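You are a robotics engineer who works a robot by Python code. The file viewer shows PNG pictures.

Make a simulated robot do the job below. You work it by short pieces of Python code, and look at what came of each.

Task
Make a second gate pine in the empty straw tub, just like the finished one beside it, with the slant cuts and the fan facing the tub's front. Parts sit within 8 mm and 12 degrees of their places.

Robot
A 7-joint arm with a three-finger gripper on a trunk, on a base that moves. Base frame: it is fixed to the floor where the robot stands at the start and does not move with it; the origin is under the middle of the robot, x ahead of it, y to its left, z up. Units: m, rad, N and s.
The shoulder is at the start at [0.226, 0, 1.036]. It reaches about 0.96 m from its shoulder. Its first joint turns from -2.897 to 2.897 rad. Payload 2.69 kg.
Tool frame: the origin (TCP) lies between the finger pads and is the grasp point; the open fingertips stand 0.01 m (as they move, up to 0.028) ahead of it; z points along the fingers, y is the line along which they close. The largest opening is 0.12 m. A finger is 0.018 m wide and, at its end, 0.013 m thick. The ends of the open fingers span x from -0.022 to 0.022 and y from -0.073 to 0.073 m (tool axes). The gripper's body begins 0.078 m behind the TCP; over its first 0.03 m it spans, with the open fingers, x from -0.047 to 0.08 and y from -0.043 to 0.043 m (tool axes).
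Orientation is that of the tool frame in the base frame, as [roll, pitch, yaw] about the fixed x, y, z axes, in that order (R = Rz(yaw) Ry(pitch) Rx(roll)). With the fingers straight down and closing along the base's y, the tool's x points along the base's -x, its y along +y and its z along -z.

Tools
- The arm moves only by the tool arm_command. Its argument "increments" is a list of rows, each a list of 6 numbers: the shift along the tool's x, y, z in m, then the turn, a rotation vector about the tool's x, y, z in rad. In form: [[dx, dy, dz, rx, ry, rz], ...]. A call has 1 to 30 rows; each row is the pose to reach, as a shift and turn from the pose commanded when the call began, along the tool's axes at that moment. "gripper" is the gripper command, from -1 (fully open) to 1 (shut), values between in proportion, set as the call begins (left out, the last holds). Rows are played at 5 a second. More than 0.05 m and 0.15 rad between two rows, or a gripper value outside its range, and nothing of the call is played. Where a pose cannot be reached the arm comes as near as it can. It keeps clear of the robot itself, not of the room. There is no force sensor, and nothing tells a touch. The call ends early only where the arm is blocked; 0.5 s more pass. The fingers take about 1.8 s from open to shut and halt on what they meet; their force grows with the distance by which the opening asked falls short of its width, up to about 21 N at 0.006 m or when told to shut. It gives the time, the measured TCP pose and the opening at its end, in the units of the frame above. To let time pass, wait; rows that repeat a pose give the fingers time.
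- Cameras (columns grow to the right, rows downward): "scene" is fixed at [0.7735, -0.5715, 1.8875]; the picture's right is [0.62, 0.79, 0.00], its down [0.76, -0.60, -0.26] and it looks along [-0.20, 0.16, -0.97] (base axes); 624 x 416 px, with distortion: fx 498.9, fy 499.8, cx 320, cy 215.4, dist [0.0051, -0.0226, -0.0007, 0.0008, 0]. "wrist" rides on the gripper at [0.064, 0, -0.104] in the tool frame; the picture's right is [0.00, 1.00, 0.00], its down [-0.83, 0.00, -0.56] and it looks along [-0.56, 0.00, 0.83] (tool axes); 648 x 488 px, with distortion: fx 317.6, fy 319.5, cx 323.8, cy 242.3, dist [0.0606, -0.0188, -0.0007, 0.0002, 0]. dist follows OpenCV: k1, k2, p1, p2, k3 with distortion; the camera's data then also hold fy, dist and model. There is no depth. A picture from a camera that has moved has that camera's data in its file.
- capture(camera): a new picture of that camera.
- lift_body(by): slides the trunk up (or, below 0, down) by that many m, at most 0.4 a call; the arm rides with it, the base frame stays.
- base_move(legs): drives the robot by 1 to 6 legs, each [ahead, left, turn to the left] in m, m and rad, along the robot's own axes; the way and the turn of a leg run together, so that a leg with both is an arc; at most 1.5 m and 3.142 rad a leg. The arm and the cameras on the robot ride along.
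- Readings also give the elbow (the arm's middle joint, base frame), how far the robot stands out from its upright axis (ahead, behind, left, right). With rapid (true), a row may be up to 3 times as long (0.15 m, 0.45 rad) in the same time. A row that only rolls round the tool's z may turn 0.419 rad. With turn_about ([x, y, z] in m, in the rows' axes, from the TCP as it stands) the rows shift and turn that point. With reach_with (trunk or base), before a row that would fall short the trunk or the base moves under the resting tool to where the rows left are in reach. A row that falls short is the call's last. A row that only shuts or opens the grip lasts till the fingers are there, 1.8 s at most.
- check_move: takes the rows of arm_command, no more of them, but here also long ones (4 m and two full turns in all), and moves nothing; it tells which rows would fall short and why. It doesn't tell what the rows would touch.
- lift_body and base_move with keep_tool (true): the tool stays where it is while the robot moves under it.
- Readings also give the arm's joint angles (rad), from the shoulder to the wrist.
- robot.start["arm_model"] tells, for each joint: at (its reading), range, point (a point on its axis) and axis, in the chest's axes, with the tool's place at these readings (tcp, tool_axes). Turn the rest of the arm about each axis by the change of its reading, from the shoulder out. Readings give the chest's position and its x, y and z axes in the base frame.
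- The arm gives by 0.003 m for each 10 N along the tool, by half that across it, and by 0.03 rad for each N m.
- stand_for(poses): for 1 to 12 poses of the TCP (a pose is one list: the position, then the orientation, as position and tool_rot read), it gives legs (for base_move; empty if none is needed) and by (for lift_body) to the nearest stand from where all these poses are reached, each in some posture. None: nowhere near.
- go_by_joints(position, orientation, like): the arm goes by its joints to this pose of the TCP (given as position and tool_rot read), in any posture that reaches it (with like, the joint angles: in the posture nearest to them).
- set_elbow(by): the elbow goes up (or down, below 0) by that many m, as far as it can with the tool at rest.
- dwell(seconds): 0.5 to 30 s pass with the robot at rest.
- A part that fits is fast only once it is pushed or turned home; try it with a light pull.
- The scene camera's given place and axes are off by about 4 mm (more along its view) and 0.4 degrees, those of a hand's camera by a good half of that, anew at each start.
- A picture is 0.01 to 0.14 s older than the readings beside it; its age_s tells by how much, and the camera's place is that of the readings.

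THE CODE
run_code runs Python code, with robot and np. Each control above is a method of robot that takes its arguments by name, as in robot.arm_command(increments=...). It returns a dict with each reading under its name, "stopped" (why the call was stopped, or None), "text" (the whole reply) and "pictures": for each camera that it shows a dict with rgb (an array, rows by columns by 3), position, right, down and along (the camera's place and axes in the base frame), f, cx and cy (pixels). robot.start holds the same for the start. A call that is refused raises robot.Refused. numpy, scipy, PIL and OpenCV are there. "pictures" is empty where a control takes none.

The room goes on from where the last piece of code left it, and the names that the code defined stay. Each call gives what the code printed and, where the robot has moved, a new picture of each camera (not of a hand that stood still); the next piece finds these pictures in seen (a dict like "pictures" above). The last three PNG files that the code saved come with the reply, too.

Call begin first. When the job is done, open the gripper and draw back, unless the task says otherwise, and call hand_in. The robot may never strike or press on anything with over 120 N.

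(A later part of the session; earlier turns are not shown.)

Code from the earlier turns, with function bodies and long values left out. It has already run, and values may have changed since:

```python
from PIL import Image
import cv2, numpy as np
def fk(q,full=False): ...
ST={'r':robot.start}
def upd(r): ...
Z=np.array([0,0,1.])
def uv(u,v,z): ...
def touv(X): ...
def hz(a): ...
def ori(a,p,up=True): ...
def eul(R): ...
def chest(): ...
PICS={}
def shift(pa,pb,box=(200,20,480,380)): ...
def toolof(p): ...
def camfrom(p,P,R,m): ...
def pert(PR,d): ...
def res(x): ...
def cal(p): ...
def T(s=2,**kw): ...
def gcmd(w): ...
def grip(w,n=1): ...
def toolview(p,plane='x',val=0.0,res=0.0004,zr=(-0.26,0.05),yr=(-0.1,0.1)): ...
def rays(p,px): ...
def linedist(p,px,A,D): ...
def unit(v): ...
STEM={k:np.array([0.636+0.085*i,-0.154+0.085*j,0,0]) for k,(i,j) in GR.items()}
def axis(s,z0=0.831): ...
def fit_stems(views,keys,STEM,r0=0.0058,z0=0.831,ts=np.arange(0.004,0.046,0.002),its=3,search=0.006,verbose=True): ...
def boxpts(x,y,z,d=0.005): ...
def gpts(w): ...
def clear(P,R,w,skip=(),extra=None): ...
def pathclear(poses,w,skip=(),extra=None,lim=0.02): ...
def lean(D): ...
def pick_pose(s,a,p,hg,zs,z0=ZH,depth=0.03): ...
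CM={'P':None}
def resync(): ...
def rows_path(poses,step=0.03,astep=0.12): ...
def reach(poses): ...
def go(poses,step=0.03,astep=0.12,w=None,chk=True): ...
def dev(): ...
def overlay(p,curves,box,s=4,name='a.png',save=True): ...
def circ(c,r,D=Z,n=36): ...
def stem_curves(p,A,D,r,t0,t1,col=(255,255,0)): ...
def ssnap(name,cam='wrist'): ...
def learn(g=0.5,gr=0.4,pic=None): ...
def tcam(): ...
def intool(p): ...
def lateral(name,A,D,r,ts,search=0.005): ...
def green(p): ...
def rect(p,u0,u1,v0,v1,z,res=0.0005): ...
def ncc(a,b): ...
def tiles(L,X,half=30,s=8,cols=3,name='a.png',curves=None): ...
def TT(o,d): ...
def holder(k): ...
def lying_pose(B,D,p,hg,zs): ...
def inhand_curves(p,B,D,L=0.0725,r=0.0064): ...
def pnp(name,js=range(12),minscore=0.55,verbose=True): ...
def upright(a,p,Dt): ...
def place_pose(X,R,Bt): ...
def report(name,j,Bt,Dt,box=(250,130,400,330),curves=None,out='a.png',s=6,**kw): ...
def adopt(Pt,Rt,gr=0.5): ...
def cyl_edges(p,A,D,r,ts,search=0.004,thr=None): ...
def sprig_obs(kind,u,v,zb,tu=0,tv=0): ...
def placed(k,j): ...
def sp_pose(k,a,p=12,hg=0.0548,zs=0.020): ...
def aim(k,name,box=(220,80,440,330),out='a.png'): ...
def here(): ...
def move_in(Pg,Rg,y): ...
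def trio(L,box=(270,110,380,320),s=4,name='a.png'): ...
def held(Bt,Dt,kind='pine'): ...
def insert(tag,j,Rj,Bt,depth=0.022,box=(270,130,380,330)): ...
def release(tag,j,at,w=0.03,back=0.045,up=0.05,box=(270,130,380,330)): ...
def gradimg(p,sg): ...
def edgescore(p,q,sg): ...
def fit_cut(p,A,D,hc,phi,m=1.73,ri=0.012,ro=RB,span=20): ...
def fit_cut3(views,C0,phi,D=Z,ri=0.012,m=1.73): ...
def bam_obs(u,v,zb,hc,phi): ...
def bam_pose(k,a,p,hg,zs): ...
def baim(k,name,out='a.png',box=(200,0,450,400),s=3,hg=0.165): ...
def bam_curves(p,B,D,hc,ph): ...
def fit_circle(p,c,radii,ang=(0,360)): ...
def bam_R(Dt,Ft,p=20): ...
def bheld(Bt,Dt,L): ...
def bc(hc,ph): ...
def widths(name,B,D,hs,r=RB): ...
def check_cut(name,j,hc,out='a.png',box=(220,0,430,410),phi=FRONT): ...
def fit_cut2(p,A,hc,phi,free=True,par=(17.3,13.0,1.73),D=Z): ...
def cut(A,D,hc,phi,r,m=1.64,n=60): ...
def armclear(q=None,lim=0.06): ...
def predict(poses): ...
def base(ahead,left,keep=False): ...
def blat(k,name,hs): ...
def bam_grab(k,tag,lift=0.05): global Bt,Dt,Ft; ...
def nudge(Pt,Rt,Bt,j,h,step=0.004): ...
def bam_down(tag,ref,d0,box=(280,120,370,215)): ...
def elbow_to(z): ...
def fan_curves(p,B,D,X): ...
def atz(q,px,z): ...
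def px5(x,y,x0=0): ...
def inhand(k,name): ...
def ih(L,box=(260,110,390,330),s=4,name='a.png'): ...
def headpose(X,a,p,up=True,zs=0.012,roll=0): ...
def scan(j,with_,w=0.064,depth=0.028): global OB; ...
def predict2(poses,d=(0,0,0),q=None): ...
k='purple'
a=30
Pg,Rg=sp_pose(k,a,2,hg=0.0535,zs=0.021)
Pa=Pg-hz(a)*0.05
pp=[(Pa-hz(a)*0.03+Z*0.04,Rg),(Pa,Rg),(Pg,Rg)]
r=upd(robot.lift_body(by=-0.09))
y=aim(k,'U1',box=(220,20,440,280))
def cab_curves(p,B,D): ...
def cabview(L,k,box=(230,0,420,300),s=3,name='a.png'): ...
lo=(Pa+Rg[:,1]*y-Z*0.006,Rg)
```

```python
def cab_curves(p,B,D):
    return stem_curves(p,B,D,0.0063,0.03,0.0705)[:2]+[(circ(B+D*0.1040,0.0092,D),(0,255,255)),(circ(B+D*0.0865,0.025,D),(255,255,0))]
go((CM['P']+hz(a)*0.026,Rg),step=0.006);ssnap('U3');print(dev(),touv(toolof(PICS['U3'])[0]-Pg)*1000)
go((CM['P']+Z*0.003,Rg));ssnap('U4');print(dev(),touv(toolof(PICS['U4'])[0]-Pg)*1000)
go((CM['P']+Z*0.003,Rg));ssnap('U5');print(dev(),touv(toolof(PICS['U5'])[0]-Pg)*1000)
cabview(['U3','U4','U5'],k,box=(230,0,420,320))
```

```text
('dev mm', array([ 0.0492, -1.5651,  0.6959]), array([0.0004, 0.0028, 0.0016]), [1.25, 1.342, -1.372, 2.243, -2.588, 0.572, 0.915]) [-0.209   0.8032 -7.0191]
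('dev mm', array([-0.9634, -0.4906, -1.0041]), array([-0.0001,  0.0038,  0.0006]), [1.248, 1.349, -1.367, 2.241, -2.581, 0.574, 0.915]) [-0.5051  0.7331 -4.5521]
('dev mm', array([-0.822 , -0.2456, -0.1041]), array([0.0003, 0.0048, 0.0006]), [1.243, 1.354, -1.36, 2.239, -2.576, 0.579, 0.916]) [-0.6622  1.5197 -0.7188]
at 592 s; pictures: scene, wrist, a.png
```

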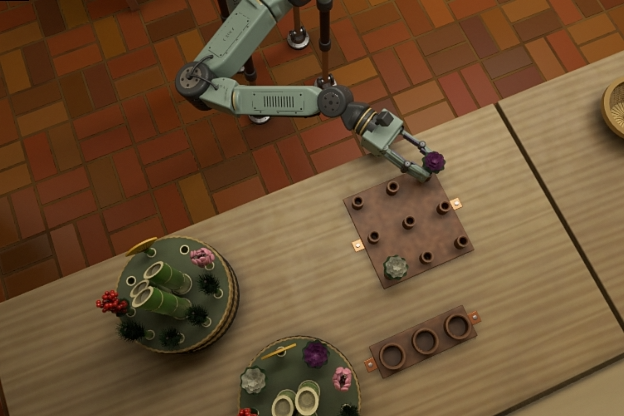

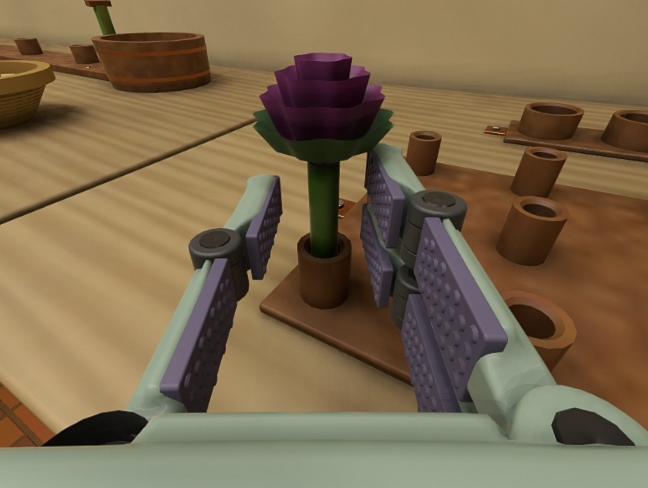

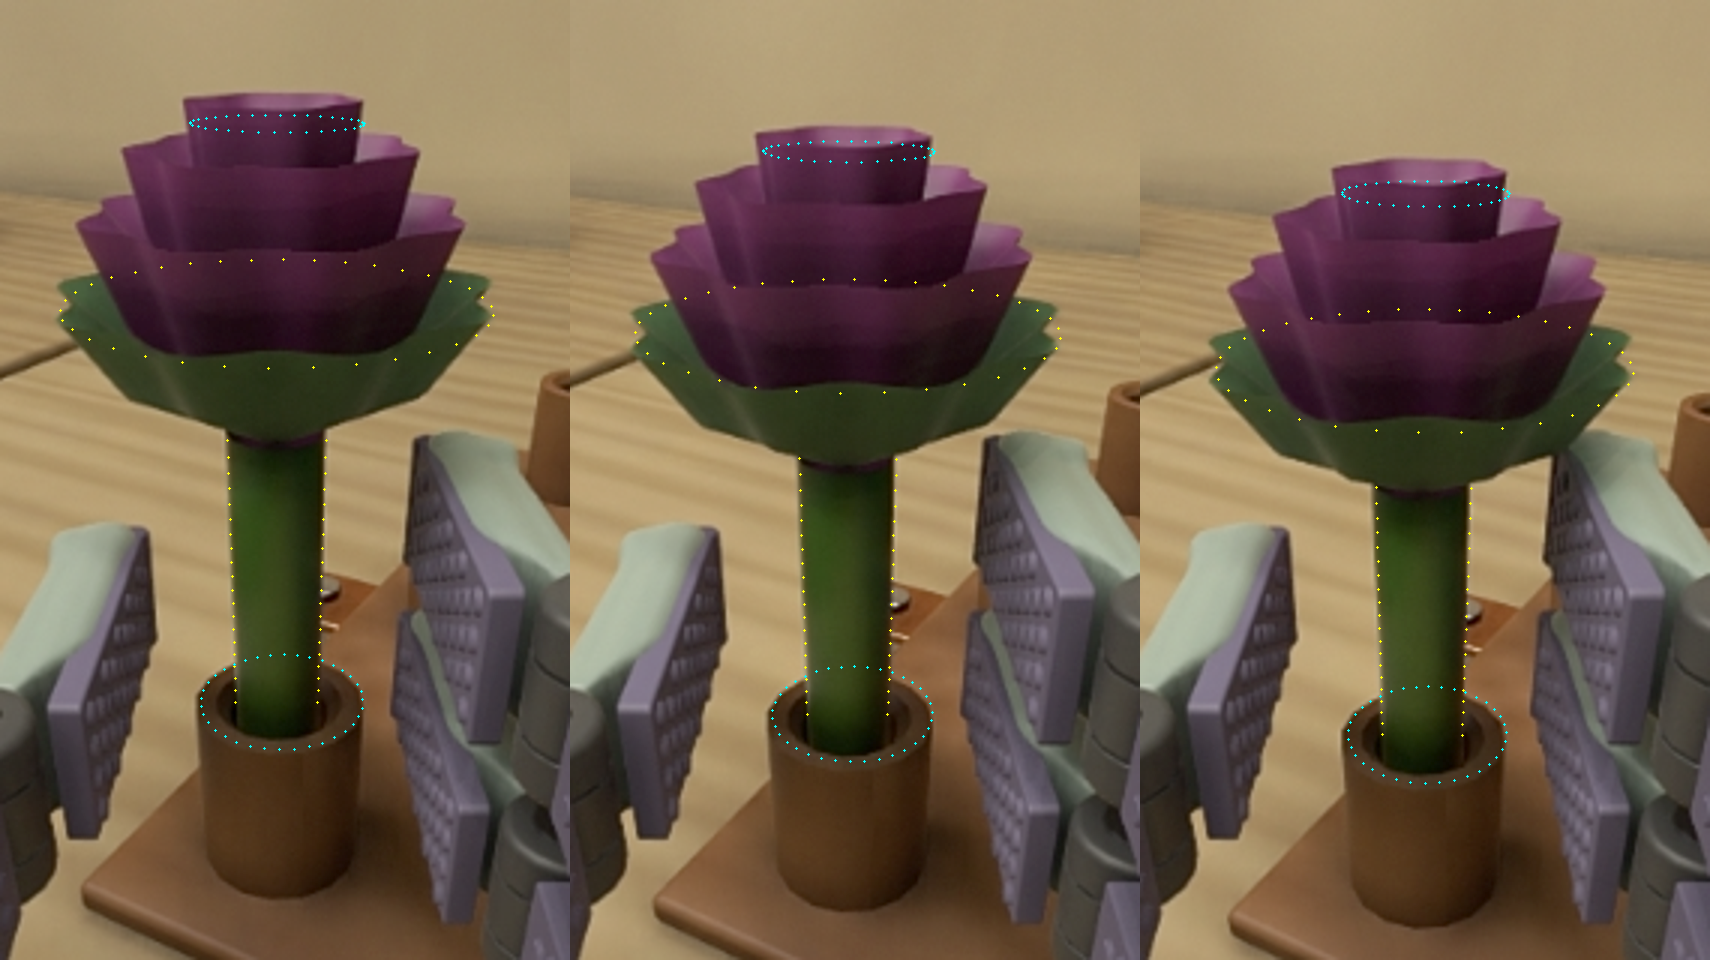

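```python
def cab_curves(p,B,D):
    return stem_curves(p,B,D,0.0063,0.03,0.0715)[:2]+[(circ(B+D*0.1060,0.0092,D),(0,255,255)),(circ(B+D*0.0875,0.025,D),(255,255,0))]
go((CM['P']+Z*0.0005,Rg))
for i,w in enumerate((0.029,0.024)):
    grip(w);ssnap('U%d'%(6+i));print(w,ST['r']['opening'],dev()[1],touv(toolof(PICS['U%d'%(6+i)])[0]-Pg)*1000)
cabview(['U5','U6','U7'],k,box=(230,30,420,320))
```

```text
0.029 0.029 [-1.2204 -1.0771  0.5959] [-1.0538  0.6692 -0.6217]
0.024 0.024 [-1.2204 -1.0771  0.5959] [-1.0514  0.6644 -0.5721]
at 595 s; pictures: scene, wrist, a.png
```

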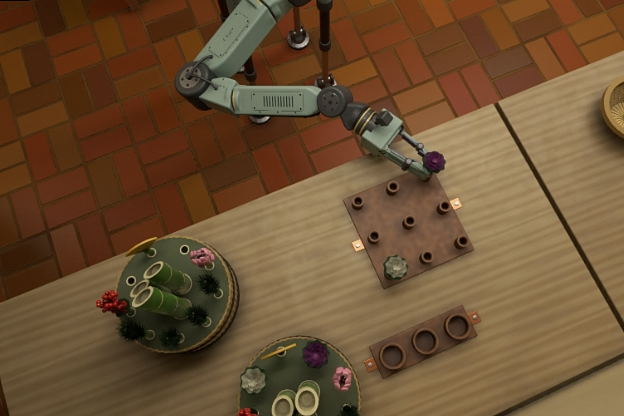

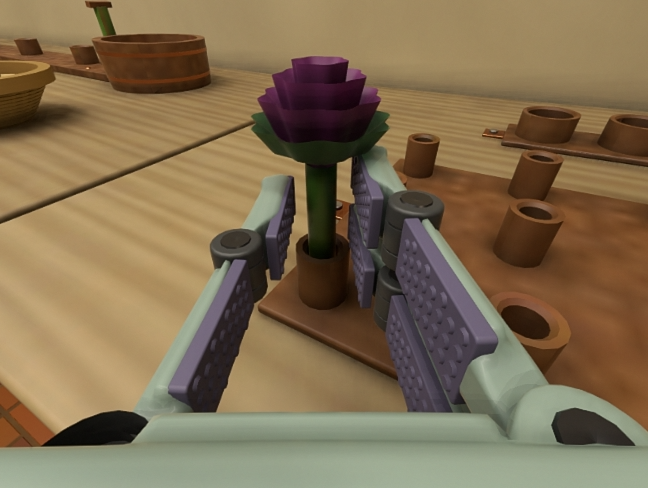

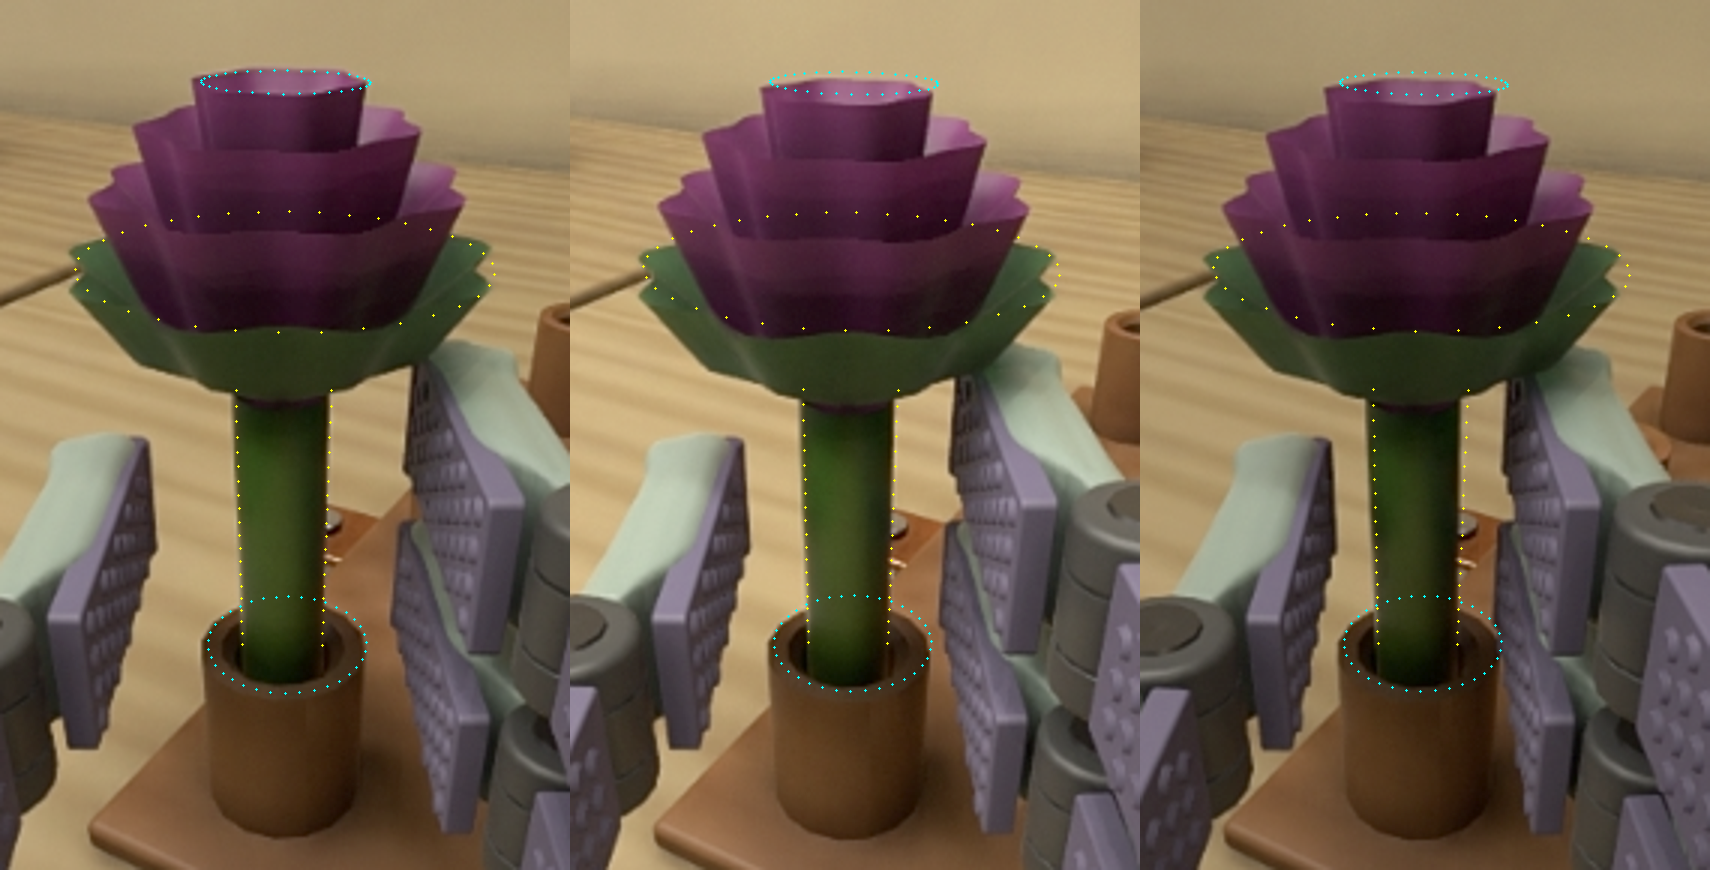

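```python
for i,w in enumerate((0.019,0.0145)):
    grip(w);ssnap('U%d'%(8+i));print(w,ST['r']['opening'],dev()[1],touv(toolof(PICS['U%d'%(8+i)])[0]-Pg)*1000)
cabview(['U7','U8','U9'],k,box=(230,30,420,320))
```

```text
0.019 0.019 [-1.2204 -1.0771  0.5959] [-1.0538  0.6692 -0.5717]
0.0145 0.015 [-1.2204 -1.0771  0.5959] [-1.1645  1.0273 -0.7822]
at 597 s; pictures: scene, wrist, a.png
```

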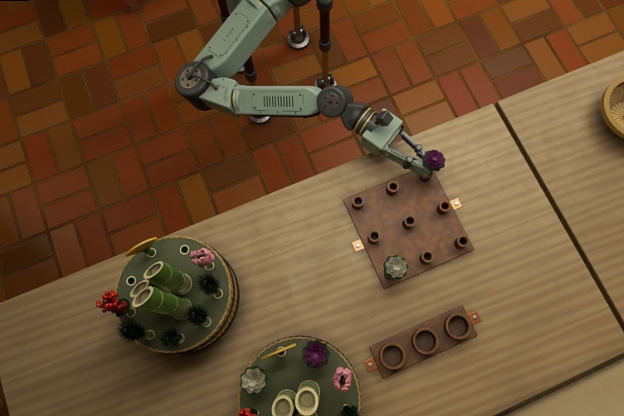

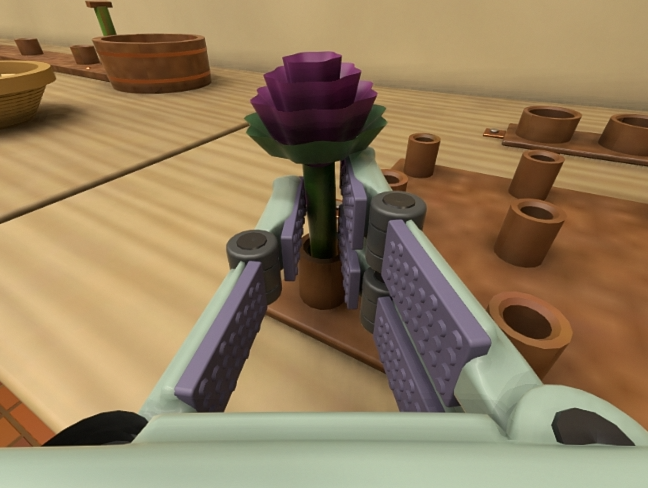

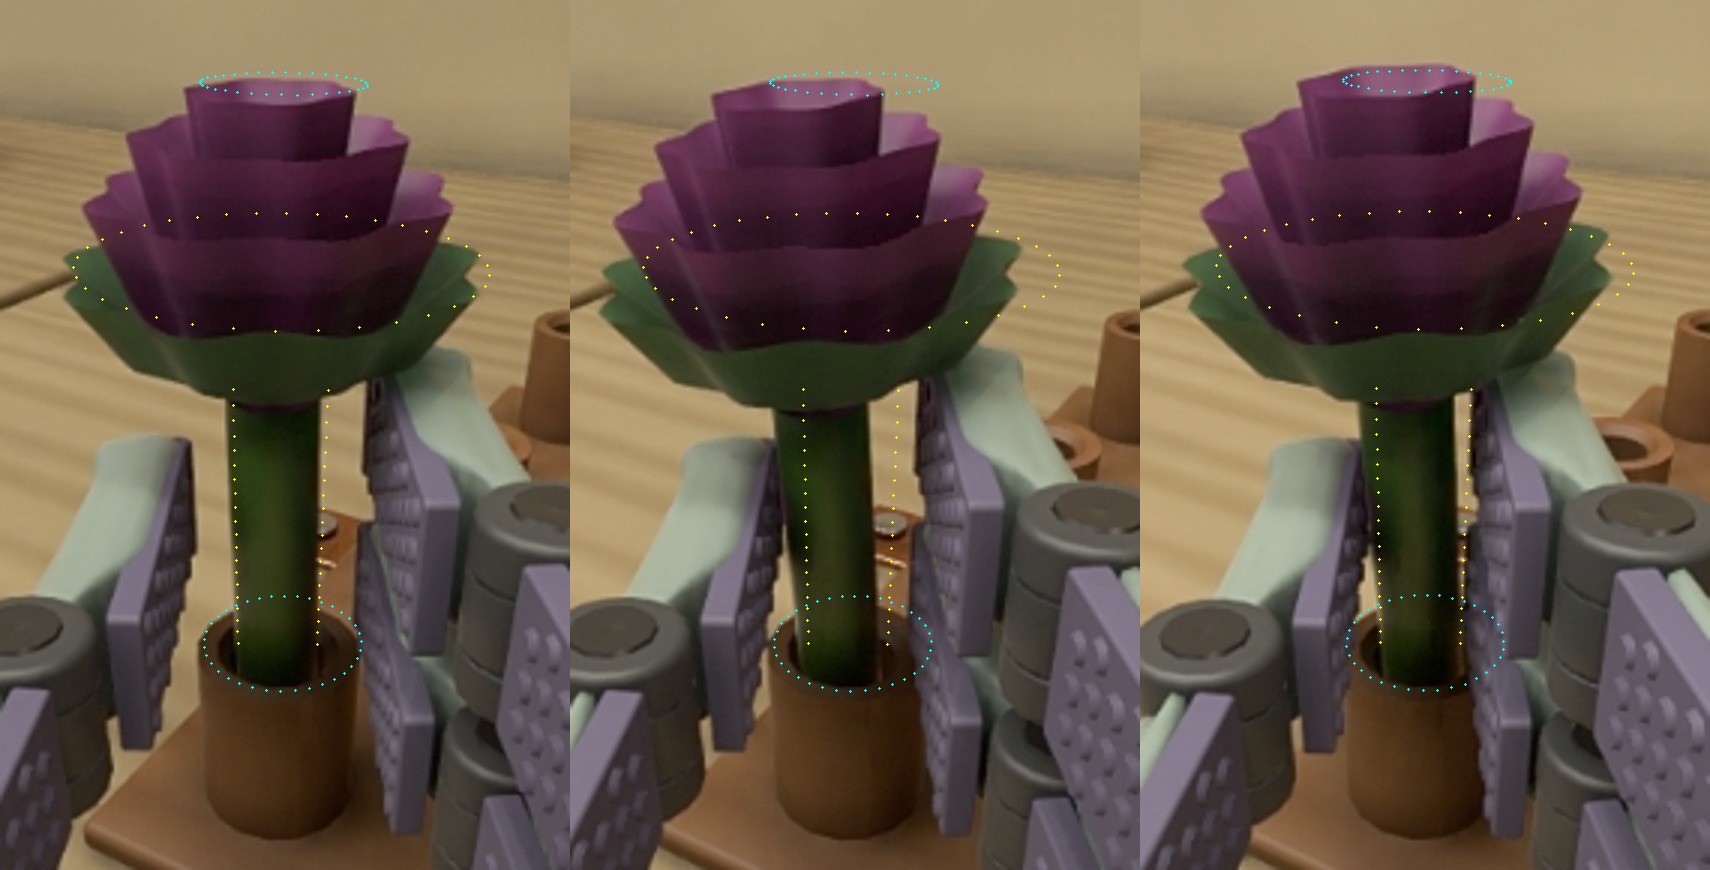

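```python
for i,w in enumerate((0.011,0.0)):
    grip(w);ssnap('U%d'%(10+i));print(w,ST['r']['opening'],dev()[1],touv(toolof(PICS['U%d'%(10+i)])[0]-Pg)*1000)
cabview(['U9','U10','U11'],k,box=(230,30,420,320))
```

```text
0.011 0.0144 [-1.2204 -1.0771  0.5959] [-1.1659  1.0183 -0.8407]
0.0 0.0144 [-1.2204 -1.0771  0.5959] [-1.1846  1.067  -0.8975]
at 599 s; pictures: scene, wrist, a.png
```

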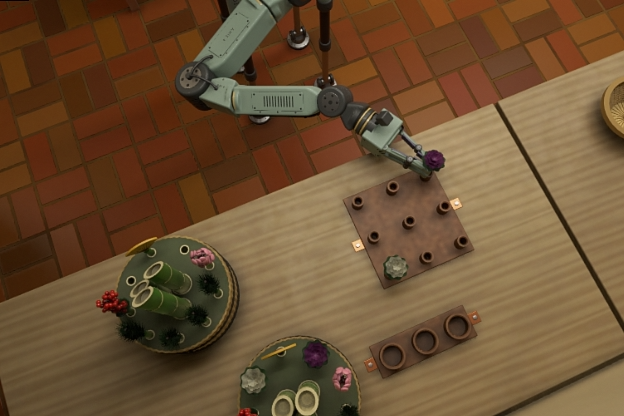

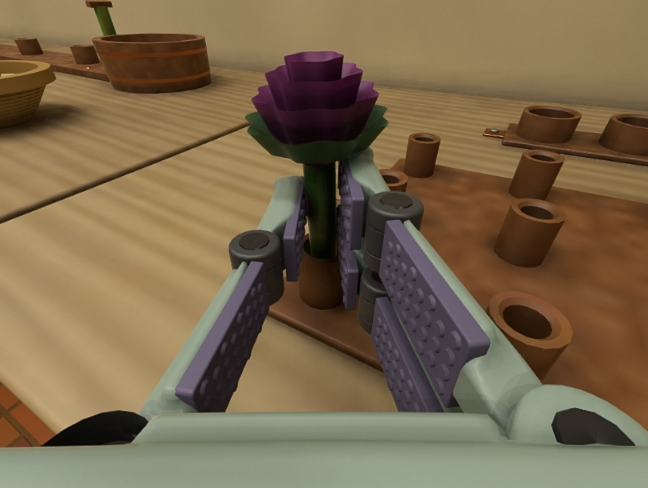

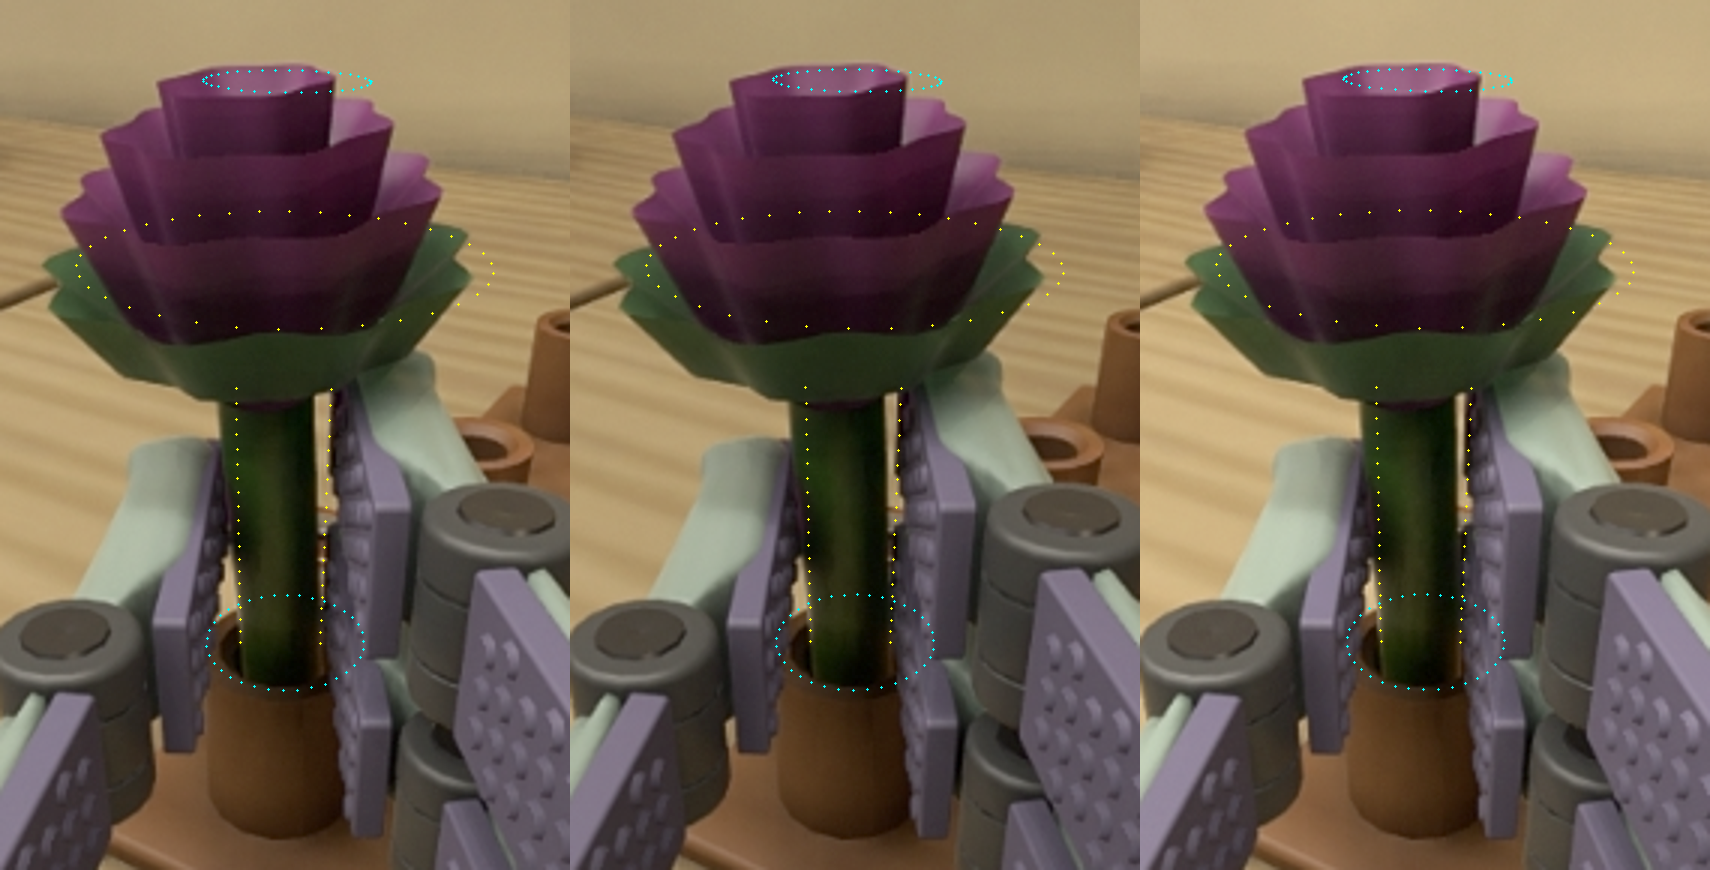

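```python
grip(0.021);ssnap('U12')
go((CM['P']-Z*0.0013,CM['R']));ssnap('U13');print(dev(),touv(toolof(PICS['U13'])[0]-Pg)*1000)
grip(0.0165);grip(0.0);ssnap('U14');print(ST['r']['opening'],dev(),touv(toolof(PICS['U14'])[0]-Pg)*1000)
cabview(['U12','U13','U14'],k,box=(230,30,420,320))
```

```text
('dev mm', array([ 0.4684, -1.9704, -0.1041]), array([-0.0044, -0.0036,  0.0017]), [1.246, 1.349, -1.361, 2.241, -2.583, 0.576, 0.909]) [-0.4582  0.1804 -1.4344]
0.0139 ('dev mm', array([ 0.4684, -1.9704, -0.1041]), array([-0.0044, -0.0036,  0.0017]), [1.246, 1.349, -1.361, 2.241, -2.583, 0.576, 0.909]) [-0.4114  0.1819 -1.4446]
at 603 s; pictures: scene, wrist, a.png
```

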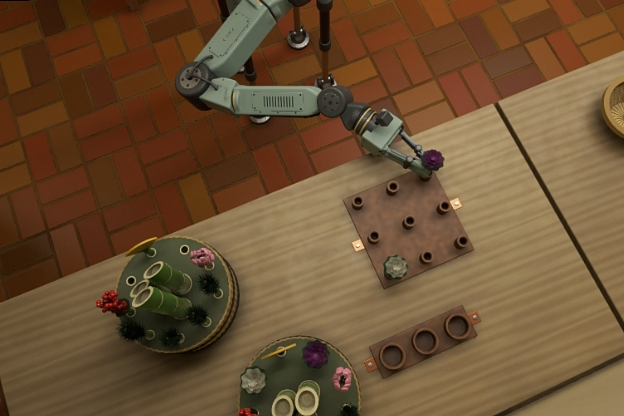

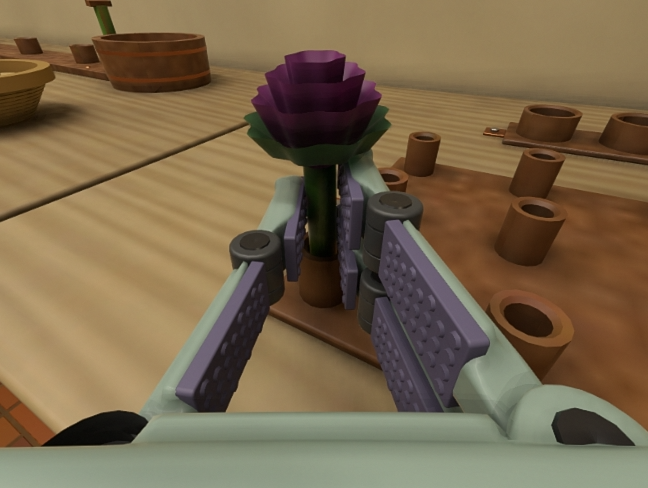

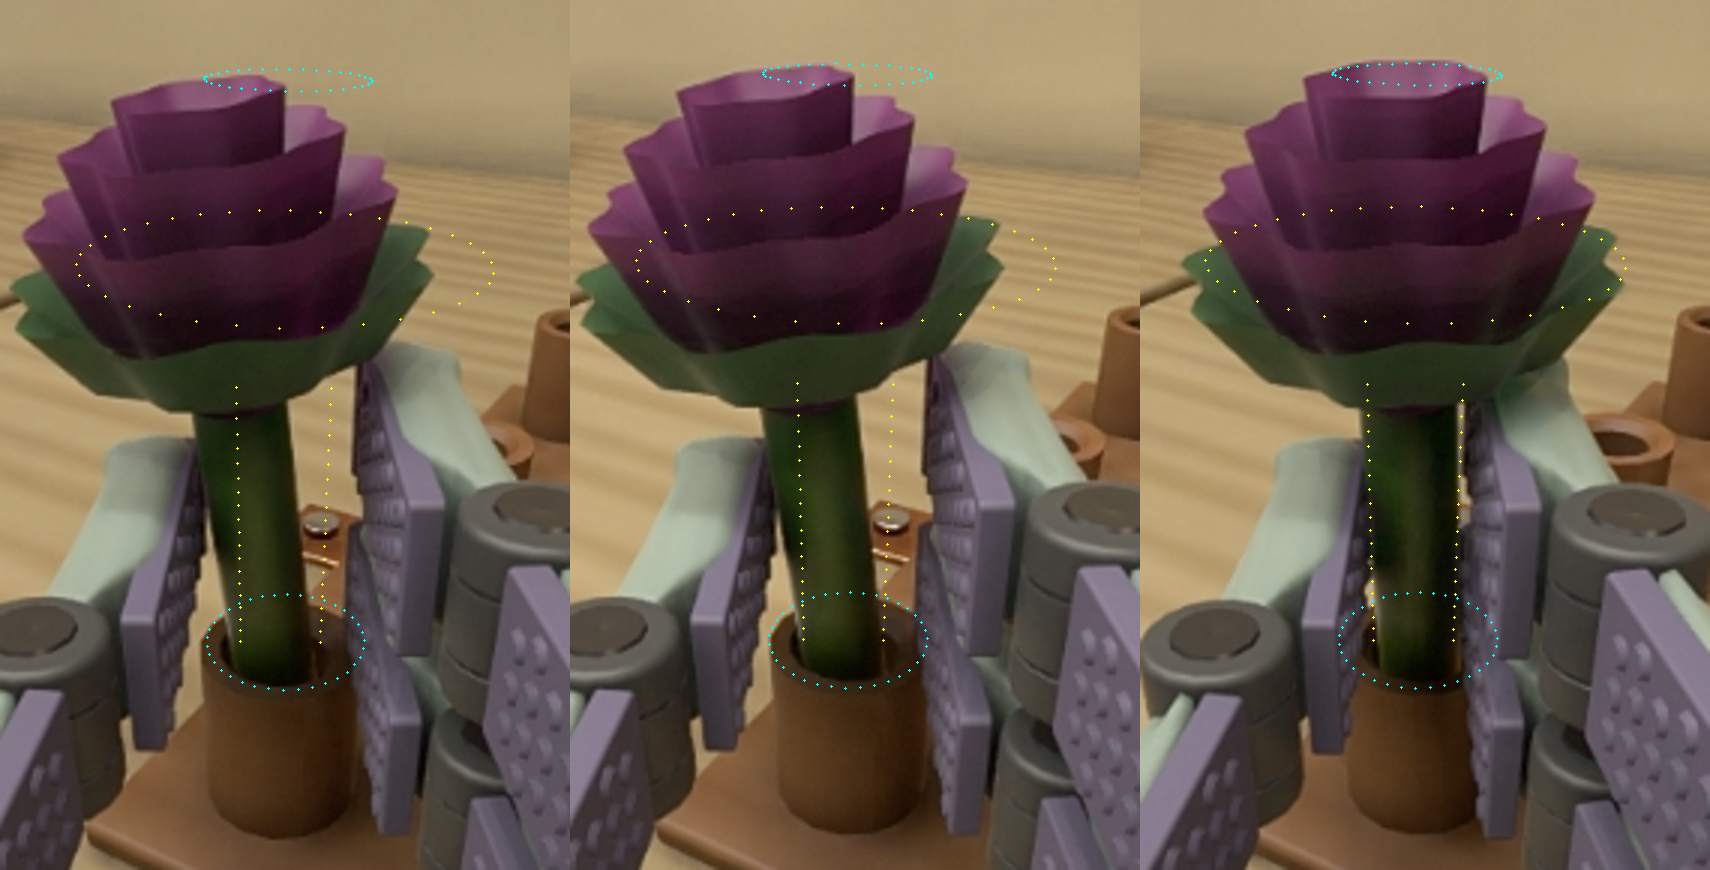

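```python
grip(0.018);ssnap('U15')
go((CM['P']-Z*0.0013,CM['R']));ssnap('U16');print(dev(),touv(toolof(PICS['U16'])[0]-Pg)*1000)
grip(0.0);ssnap('U17');print(ST['r']['opening'],dev(),touv(toolof(PICS['U17'])[0]-Pg)*1000)
cabview(['U15','U16','U17'],k,box=(230,30,420,320))
```

```text
('dev mm', array([-0.9047, -1.096 ,  0.0959]), array([-0.0046, -0.0036,  0.0017]), [1.246, 1.346, -1.363, 2.241, -2.585, 0.576, 0.909]) [-1.201   0.8448 -1.9258]
0.0135 ('dev mm', array([-0.9047, -1.096 ,  0.0959]), array([-0.0046, -0.0036,  0.0017]), [1.246, 1.346, -1.363, 2.241, -2.587, 0.576, 0.909]) [-1.0749  0.7996 -2.0216]
at 607 s; pictures: scene, wrist, a.png
```

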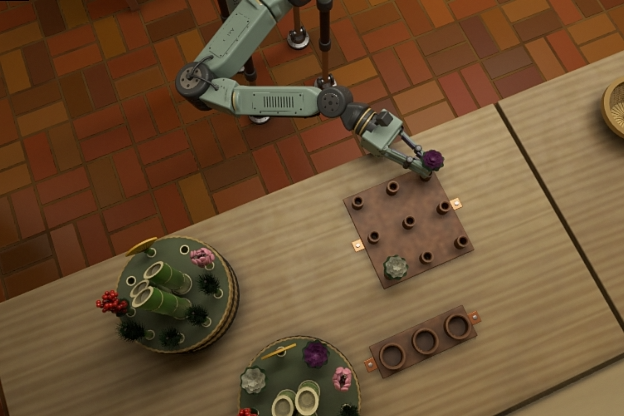

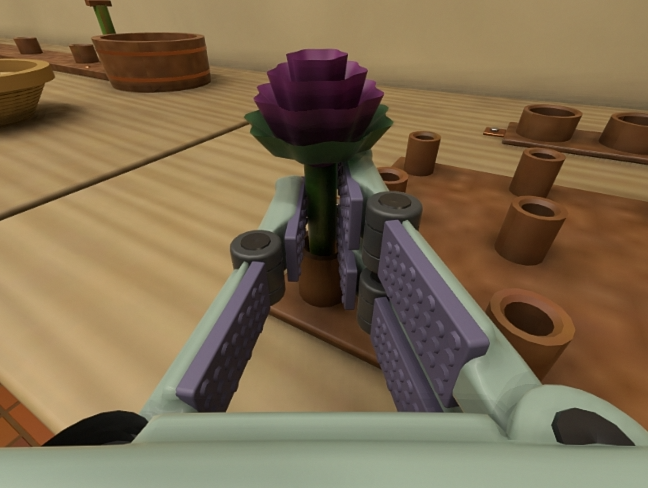

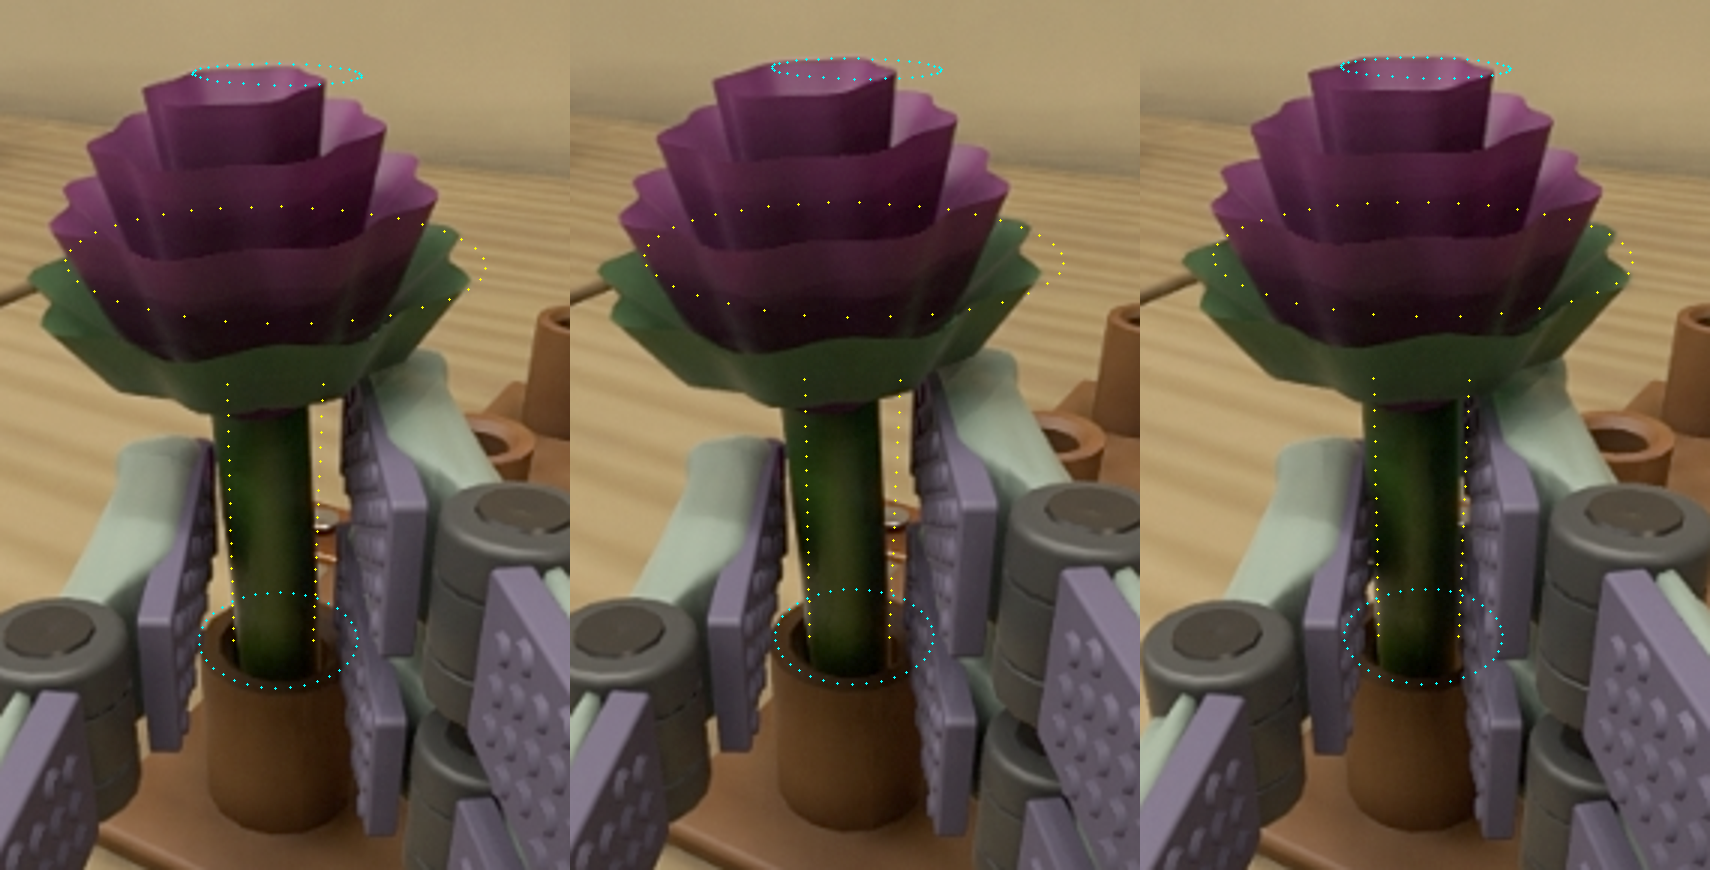

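```python
def fkz():
    c,C=chest();return touv(C@fk(np.array(ST['r']['joint angles']))[0]+c)
z0=fkz();grip(0.018);ssnap('U18')
go((CM['P']-Z*0.0011,CM['R']));ssnap('U19');print(dev(),touv(toolof(PICS['U19'])[0]-Pg)*1000,(fkz()-z0)*1000)
grip(0.0);ssnap('U20');print(ST['r']['opening'],dev(),touv(toolof(PICS['U20'])[0]-Pg)*1000)
for n0,n1 in (('U12','U13'),('U15','U16'),('U18','U19')): print(shift(PICS[n0],PICS[n1],(470,130,640,400)),shift(PICS[n0],PICS[n1],(0,10,220,110)))
cabview(['U18','U19','U20'],k,box=(230,30,420,320))
```

```text
('dev mm', array([-0.8081, -1.0701,  1.0959]), array([-0.0052, -0.0057,  0.0027]), [1.246, 1.34, -1.363, 2.243, -2.59, 0.574, 0.908]) [-1.2133  0.8718 -2.1175] [-0.8892  0.8136  0.1666]
0.0127 ('dev mm', array([-0.8081, -1.0701,  1.0959]), array([-0.0052, -0.0057,  0.0027]), [1.246, 1.34, -1.363, 2.241, -2.588, 0.576, 0.909]) [-0.2924  0.0599 -2.3376]
((0.32013385907495717, -0.7882259209348774), 0.9410522734088662) ((0.2734501208197031, -0.7617876288312218), 0.9444968899197048)
((0.3309873153847178, -0.530486786013455), 0.9450410386858653) ((0.4042106127506315, -0.2956369321711989), 0.9797020657009549)
((0.06438287203567938, 0.10814187839244482), 0.9875895491549017) ((0.7848958570225477, 0.5952668238151304), 0.9469256084865993)
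at 611 s; pictures: scene, wrist, a.png
```

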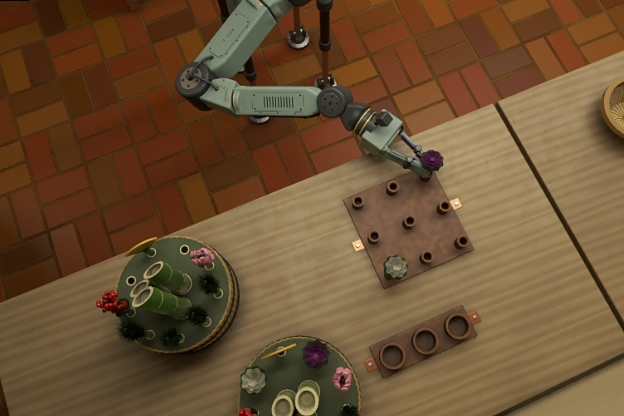

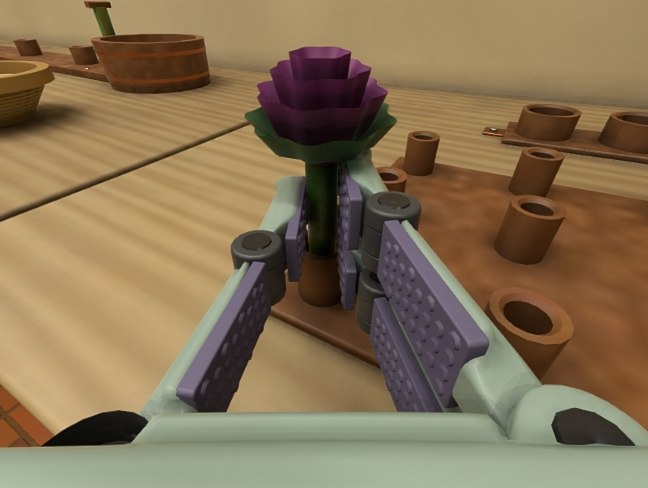

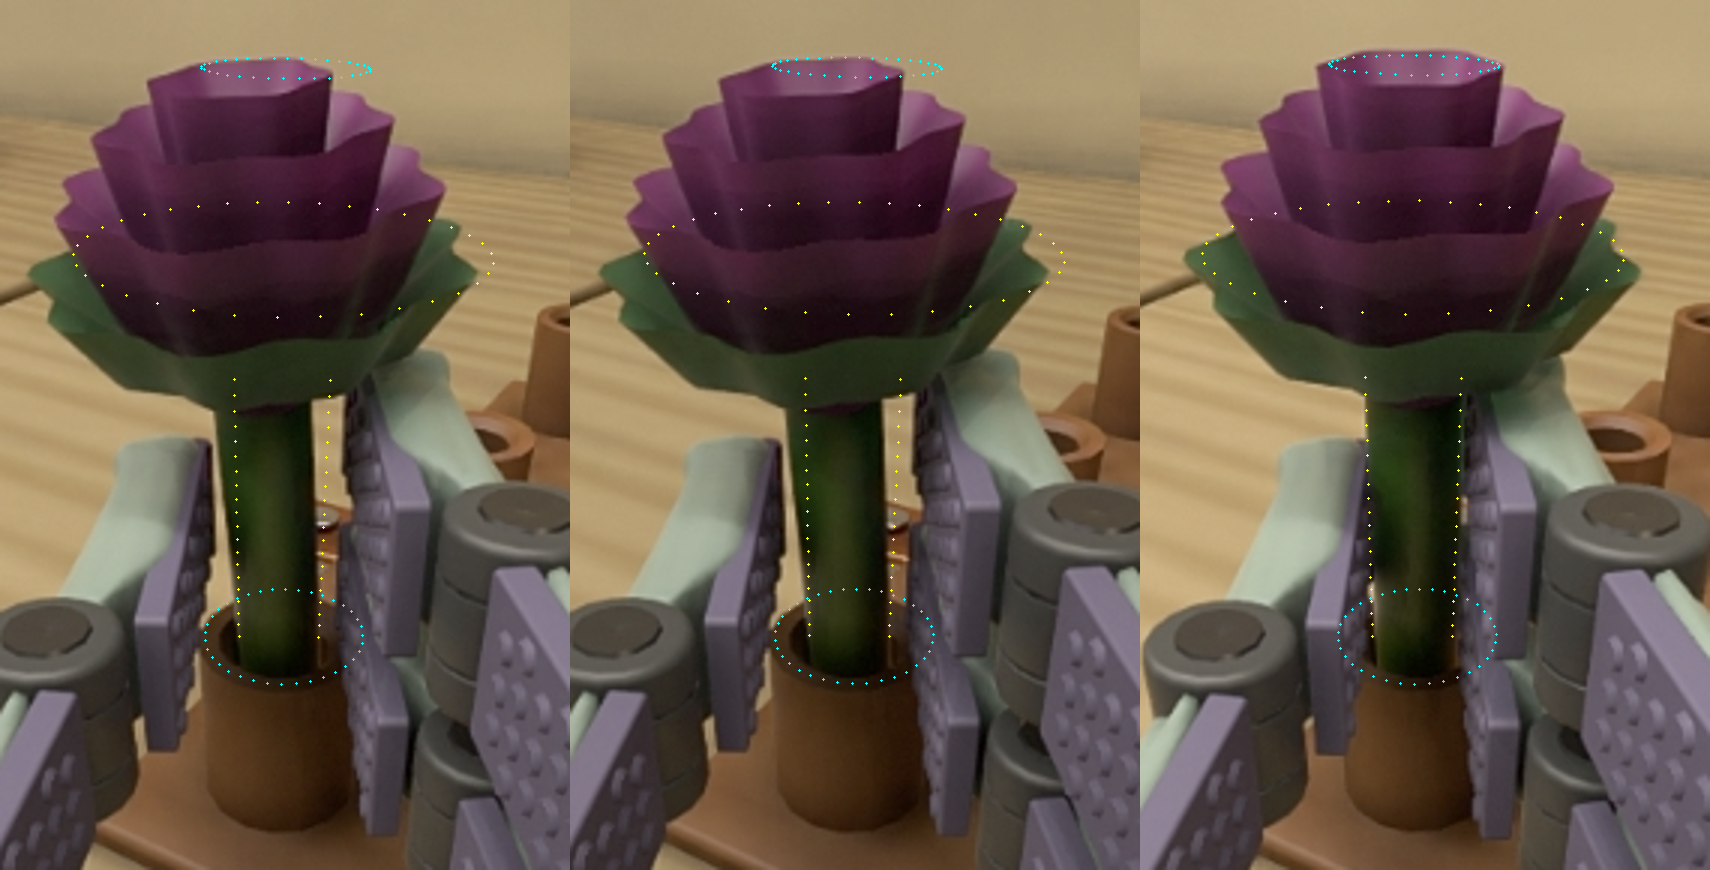

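```python
Pt,Rt=toolof(PICS['U20']);A_,D_=axis(STEM[k]);Bt=Rt.T@(A_-D_*0.0242-Pt);print(Bt,Rt.T@D_)
Bt[1]=0.0006;Bt[2]+=0.001;Dt=unit(np.array([1,0,-0.11]))
def ihc(L,box=(230,30,420,320),s=3,name='a.png'): Image.fromarray(np.hstack([overlay(intool(n),cab_curves(intool(n),Bt,Dt)+inhand_curves(intool(n),Bt,Dt,L=0.0705),box,s,save=False) for n in L])).save(name)
go((CM['P']+Z*0.014,CM['R']),step=0.003);upd(robot.dwell(seconds=1.0));ssnap('U21');print(ST['r']['opening'])
go((CM['P']+Z*0.012,CM['R']),step=0.003);upd(robot.dwell(seconds=1.0));ssnap('U22');print(ST['r']['opening'])
ihc(['U20','U21','U22'])
```

```text
[-0.0512  0.      0.0228] [ 0.9995  0.0028 -0.0306]
0.0127
0.0127
at 616 s; pictures: scene, wrist, a.png
```

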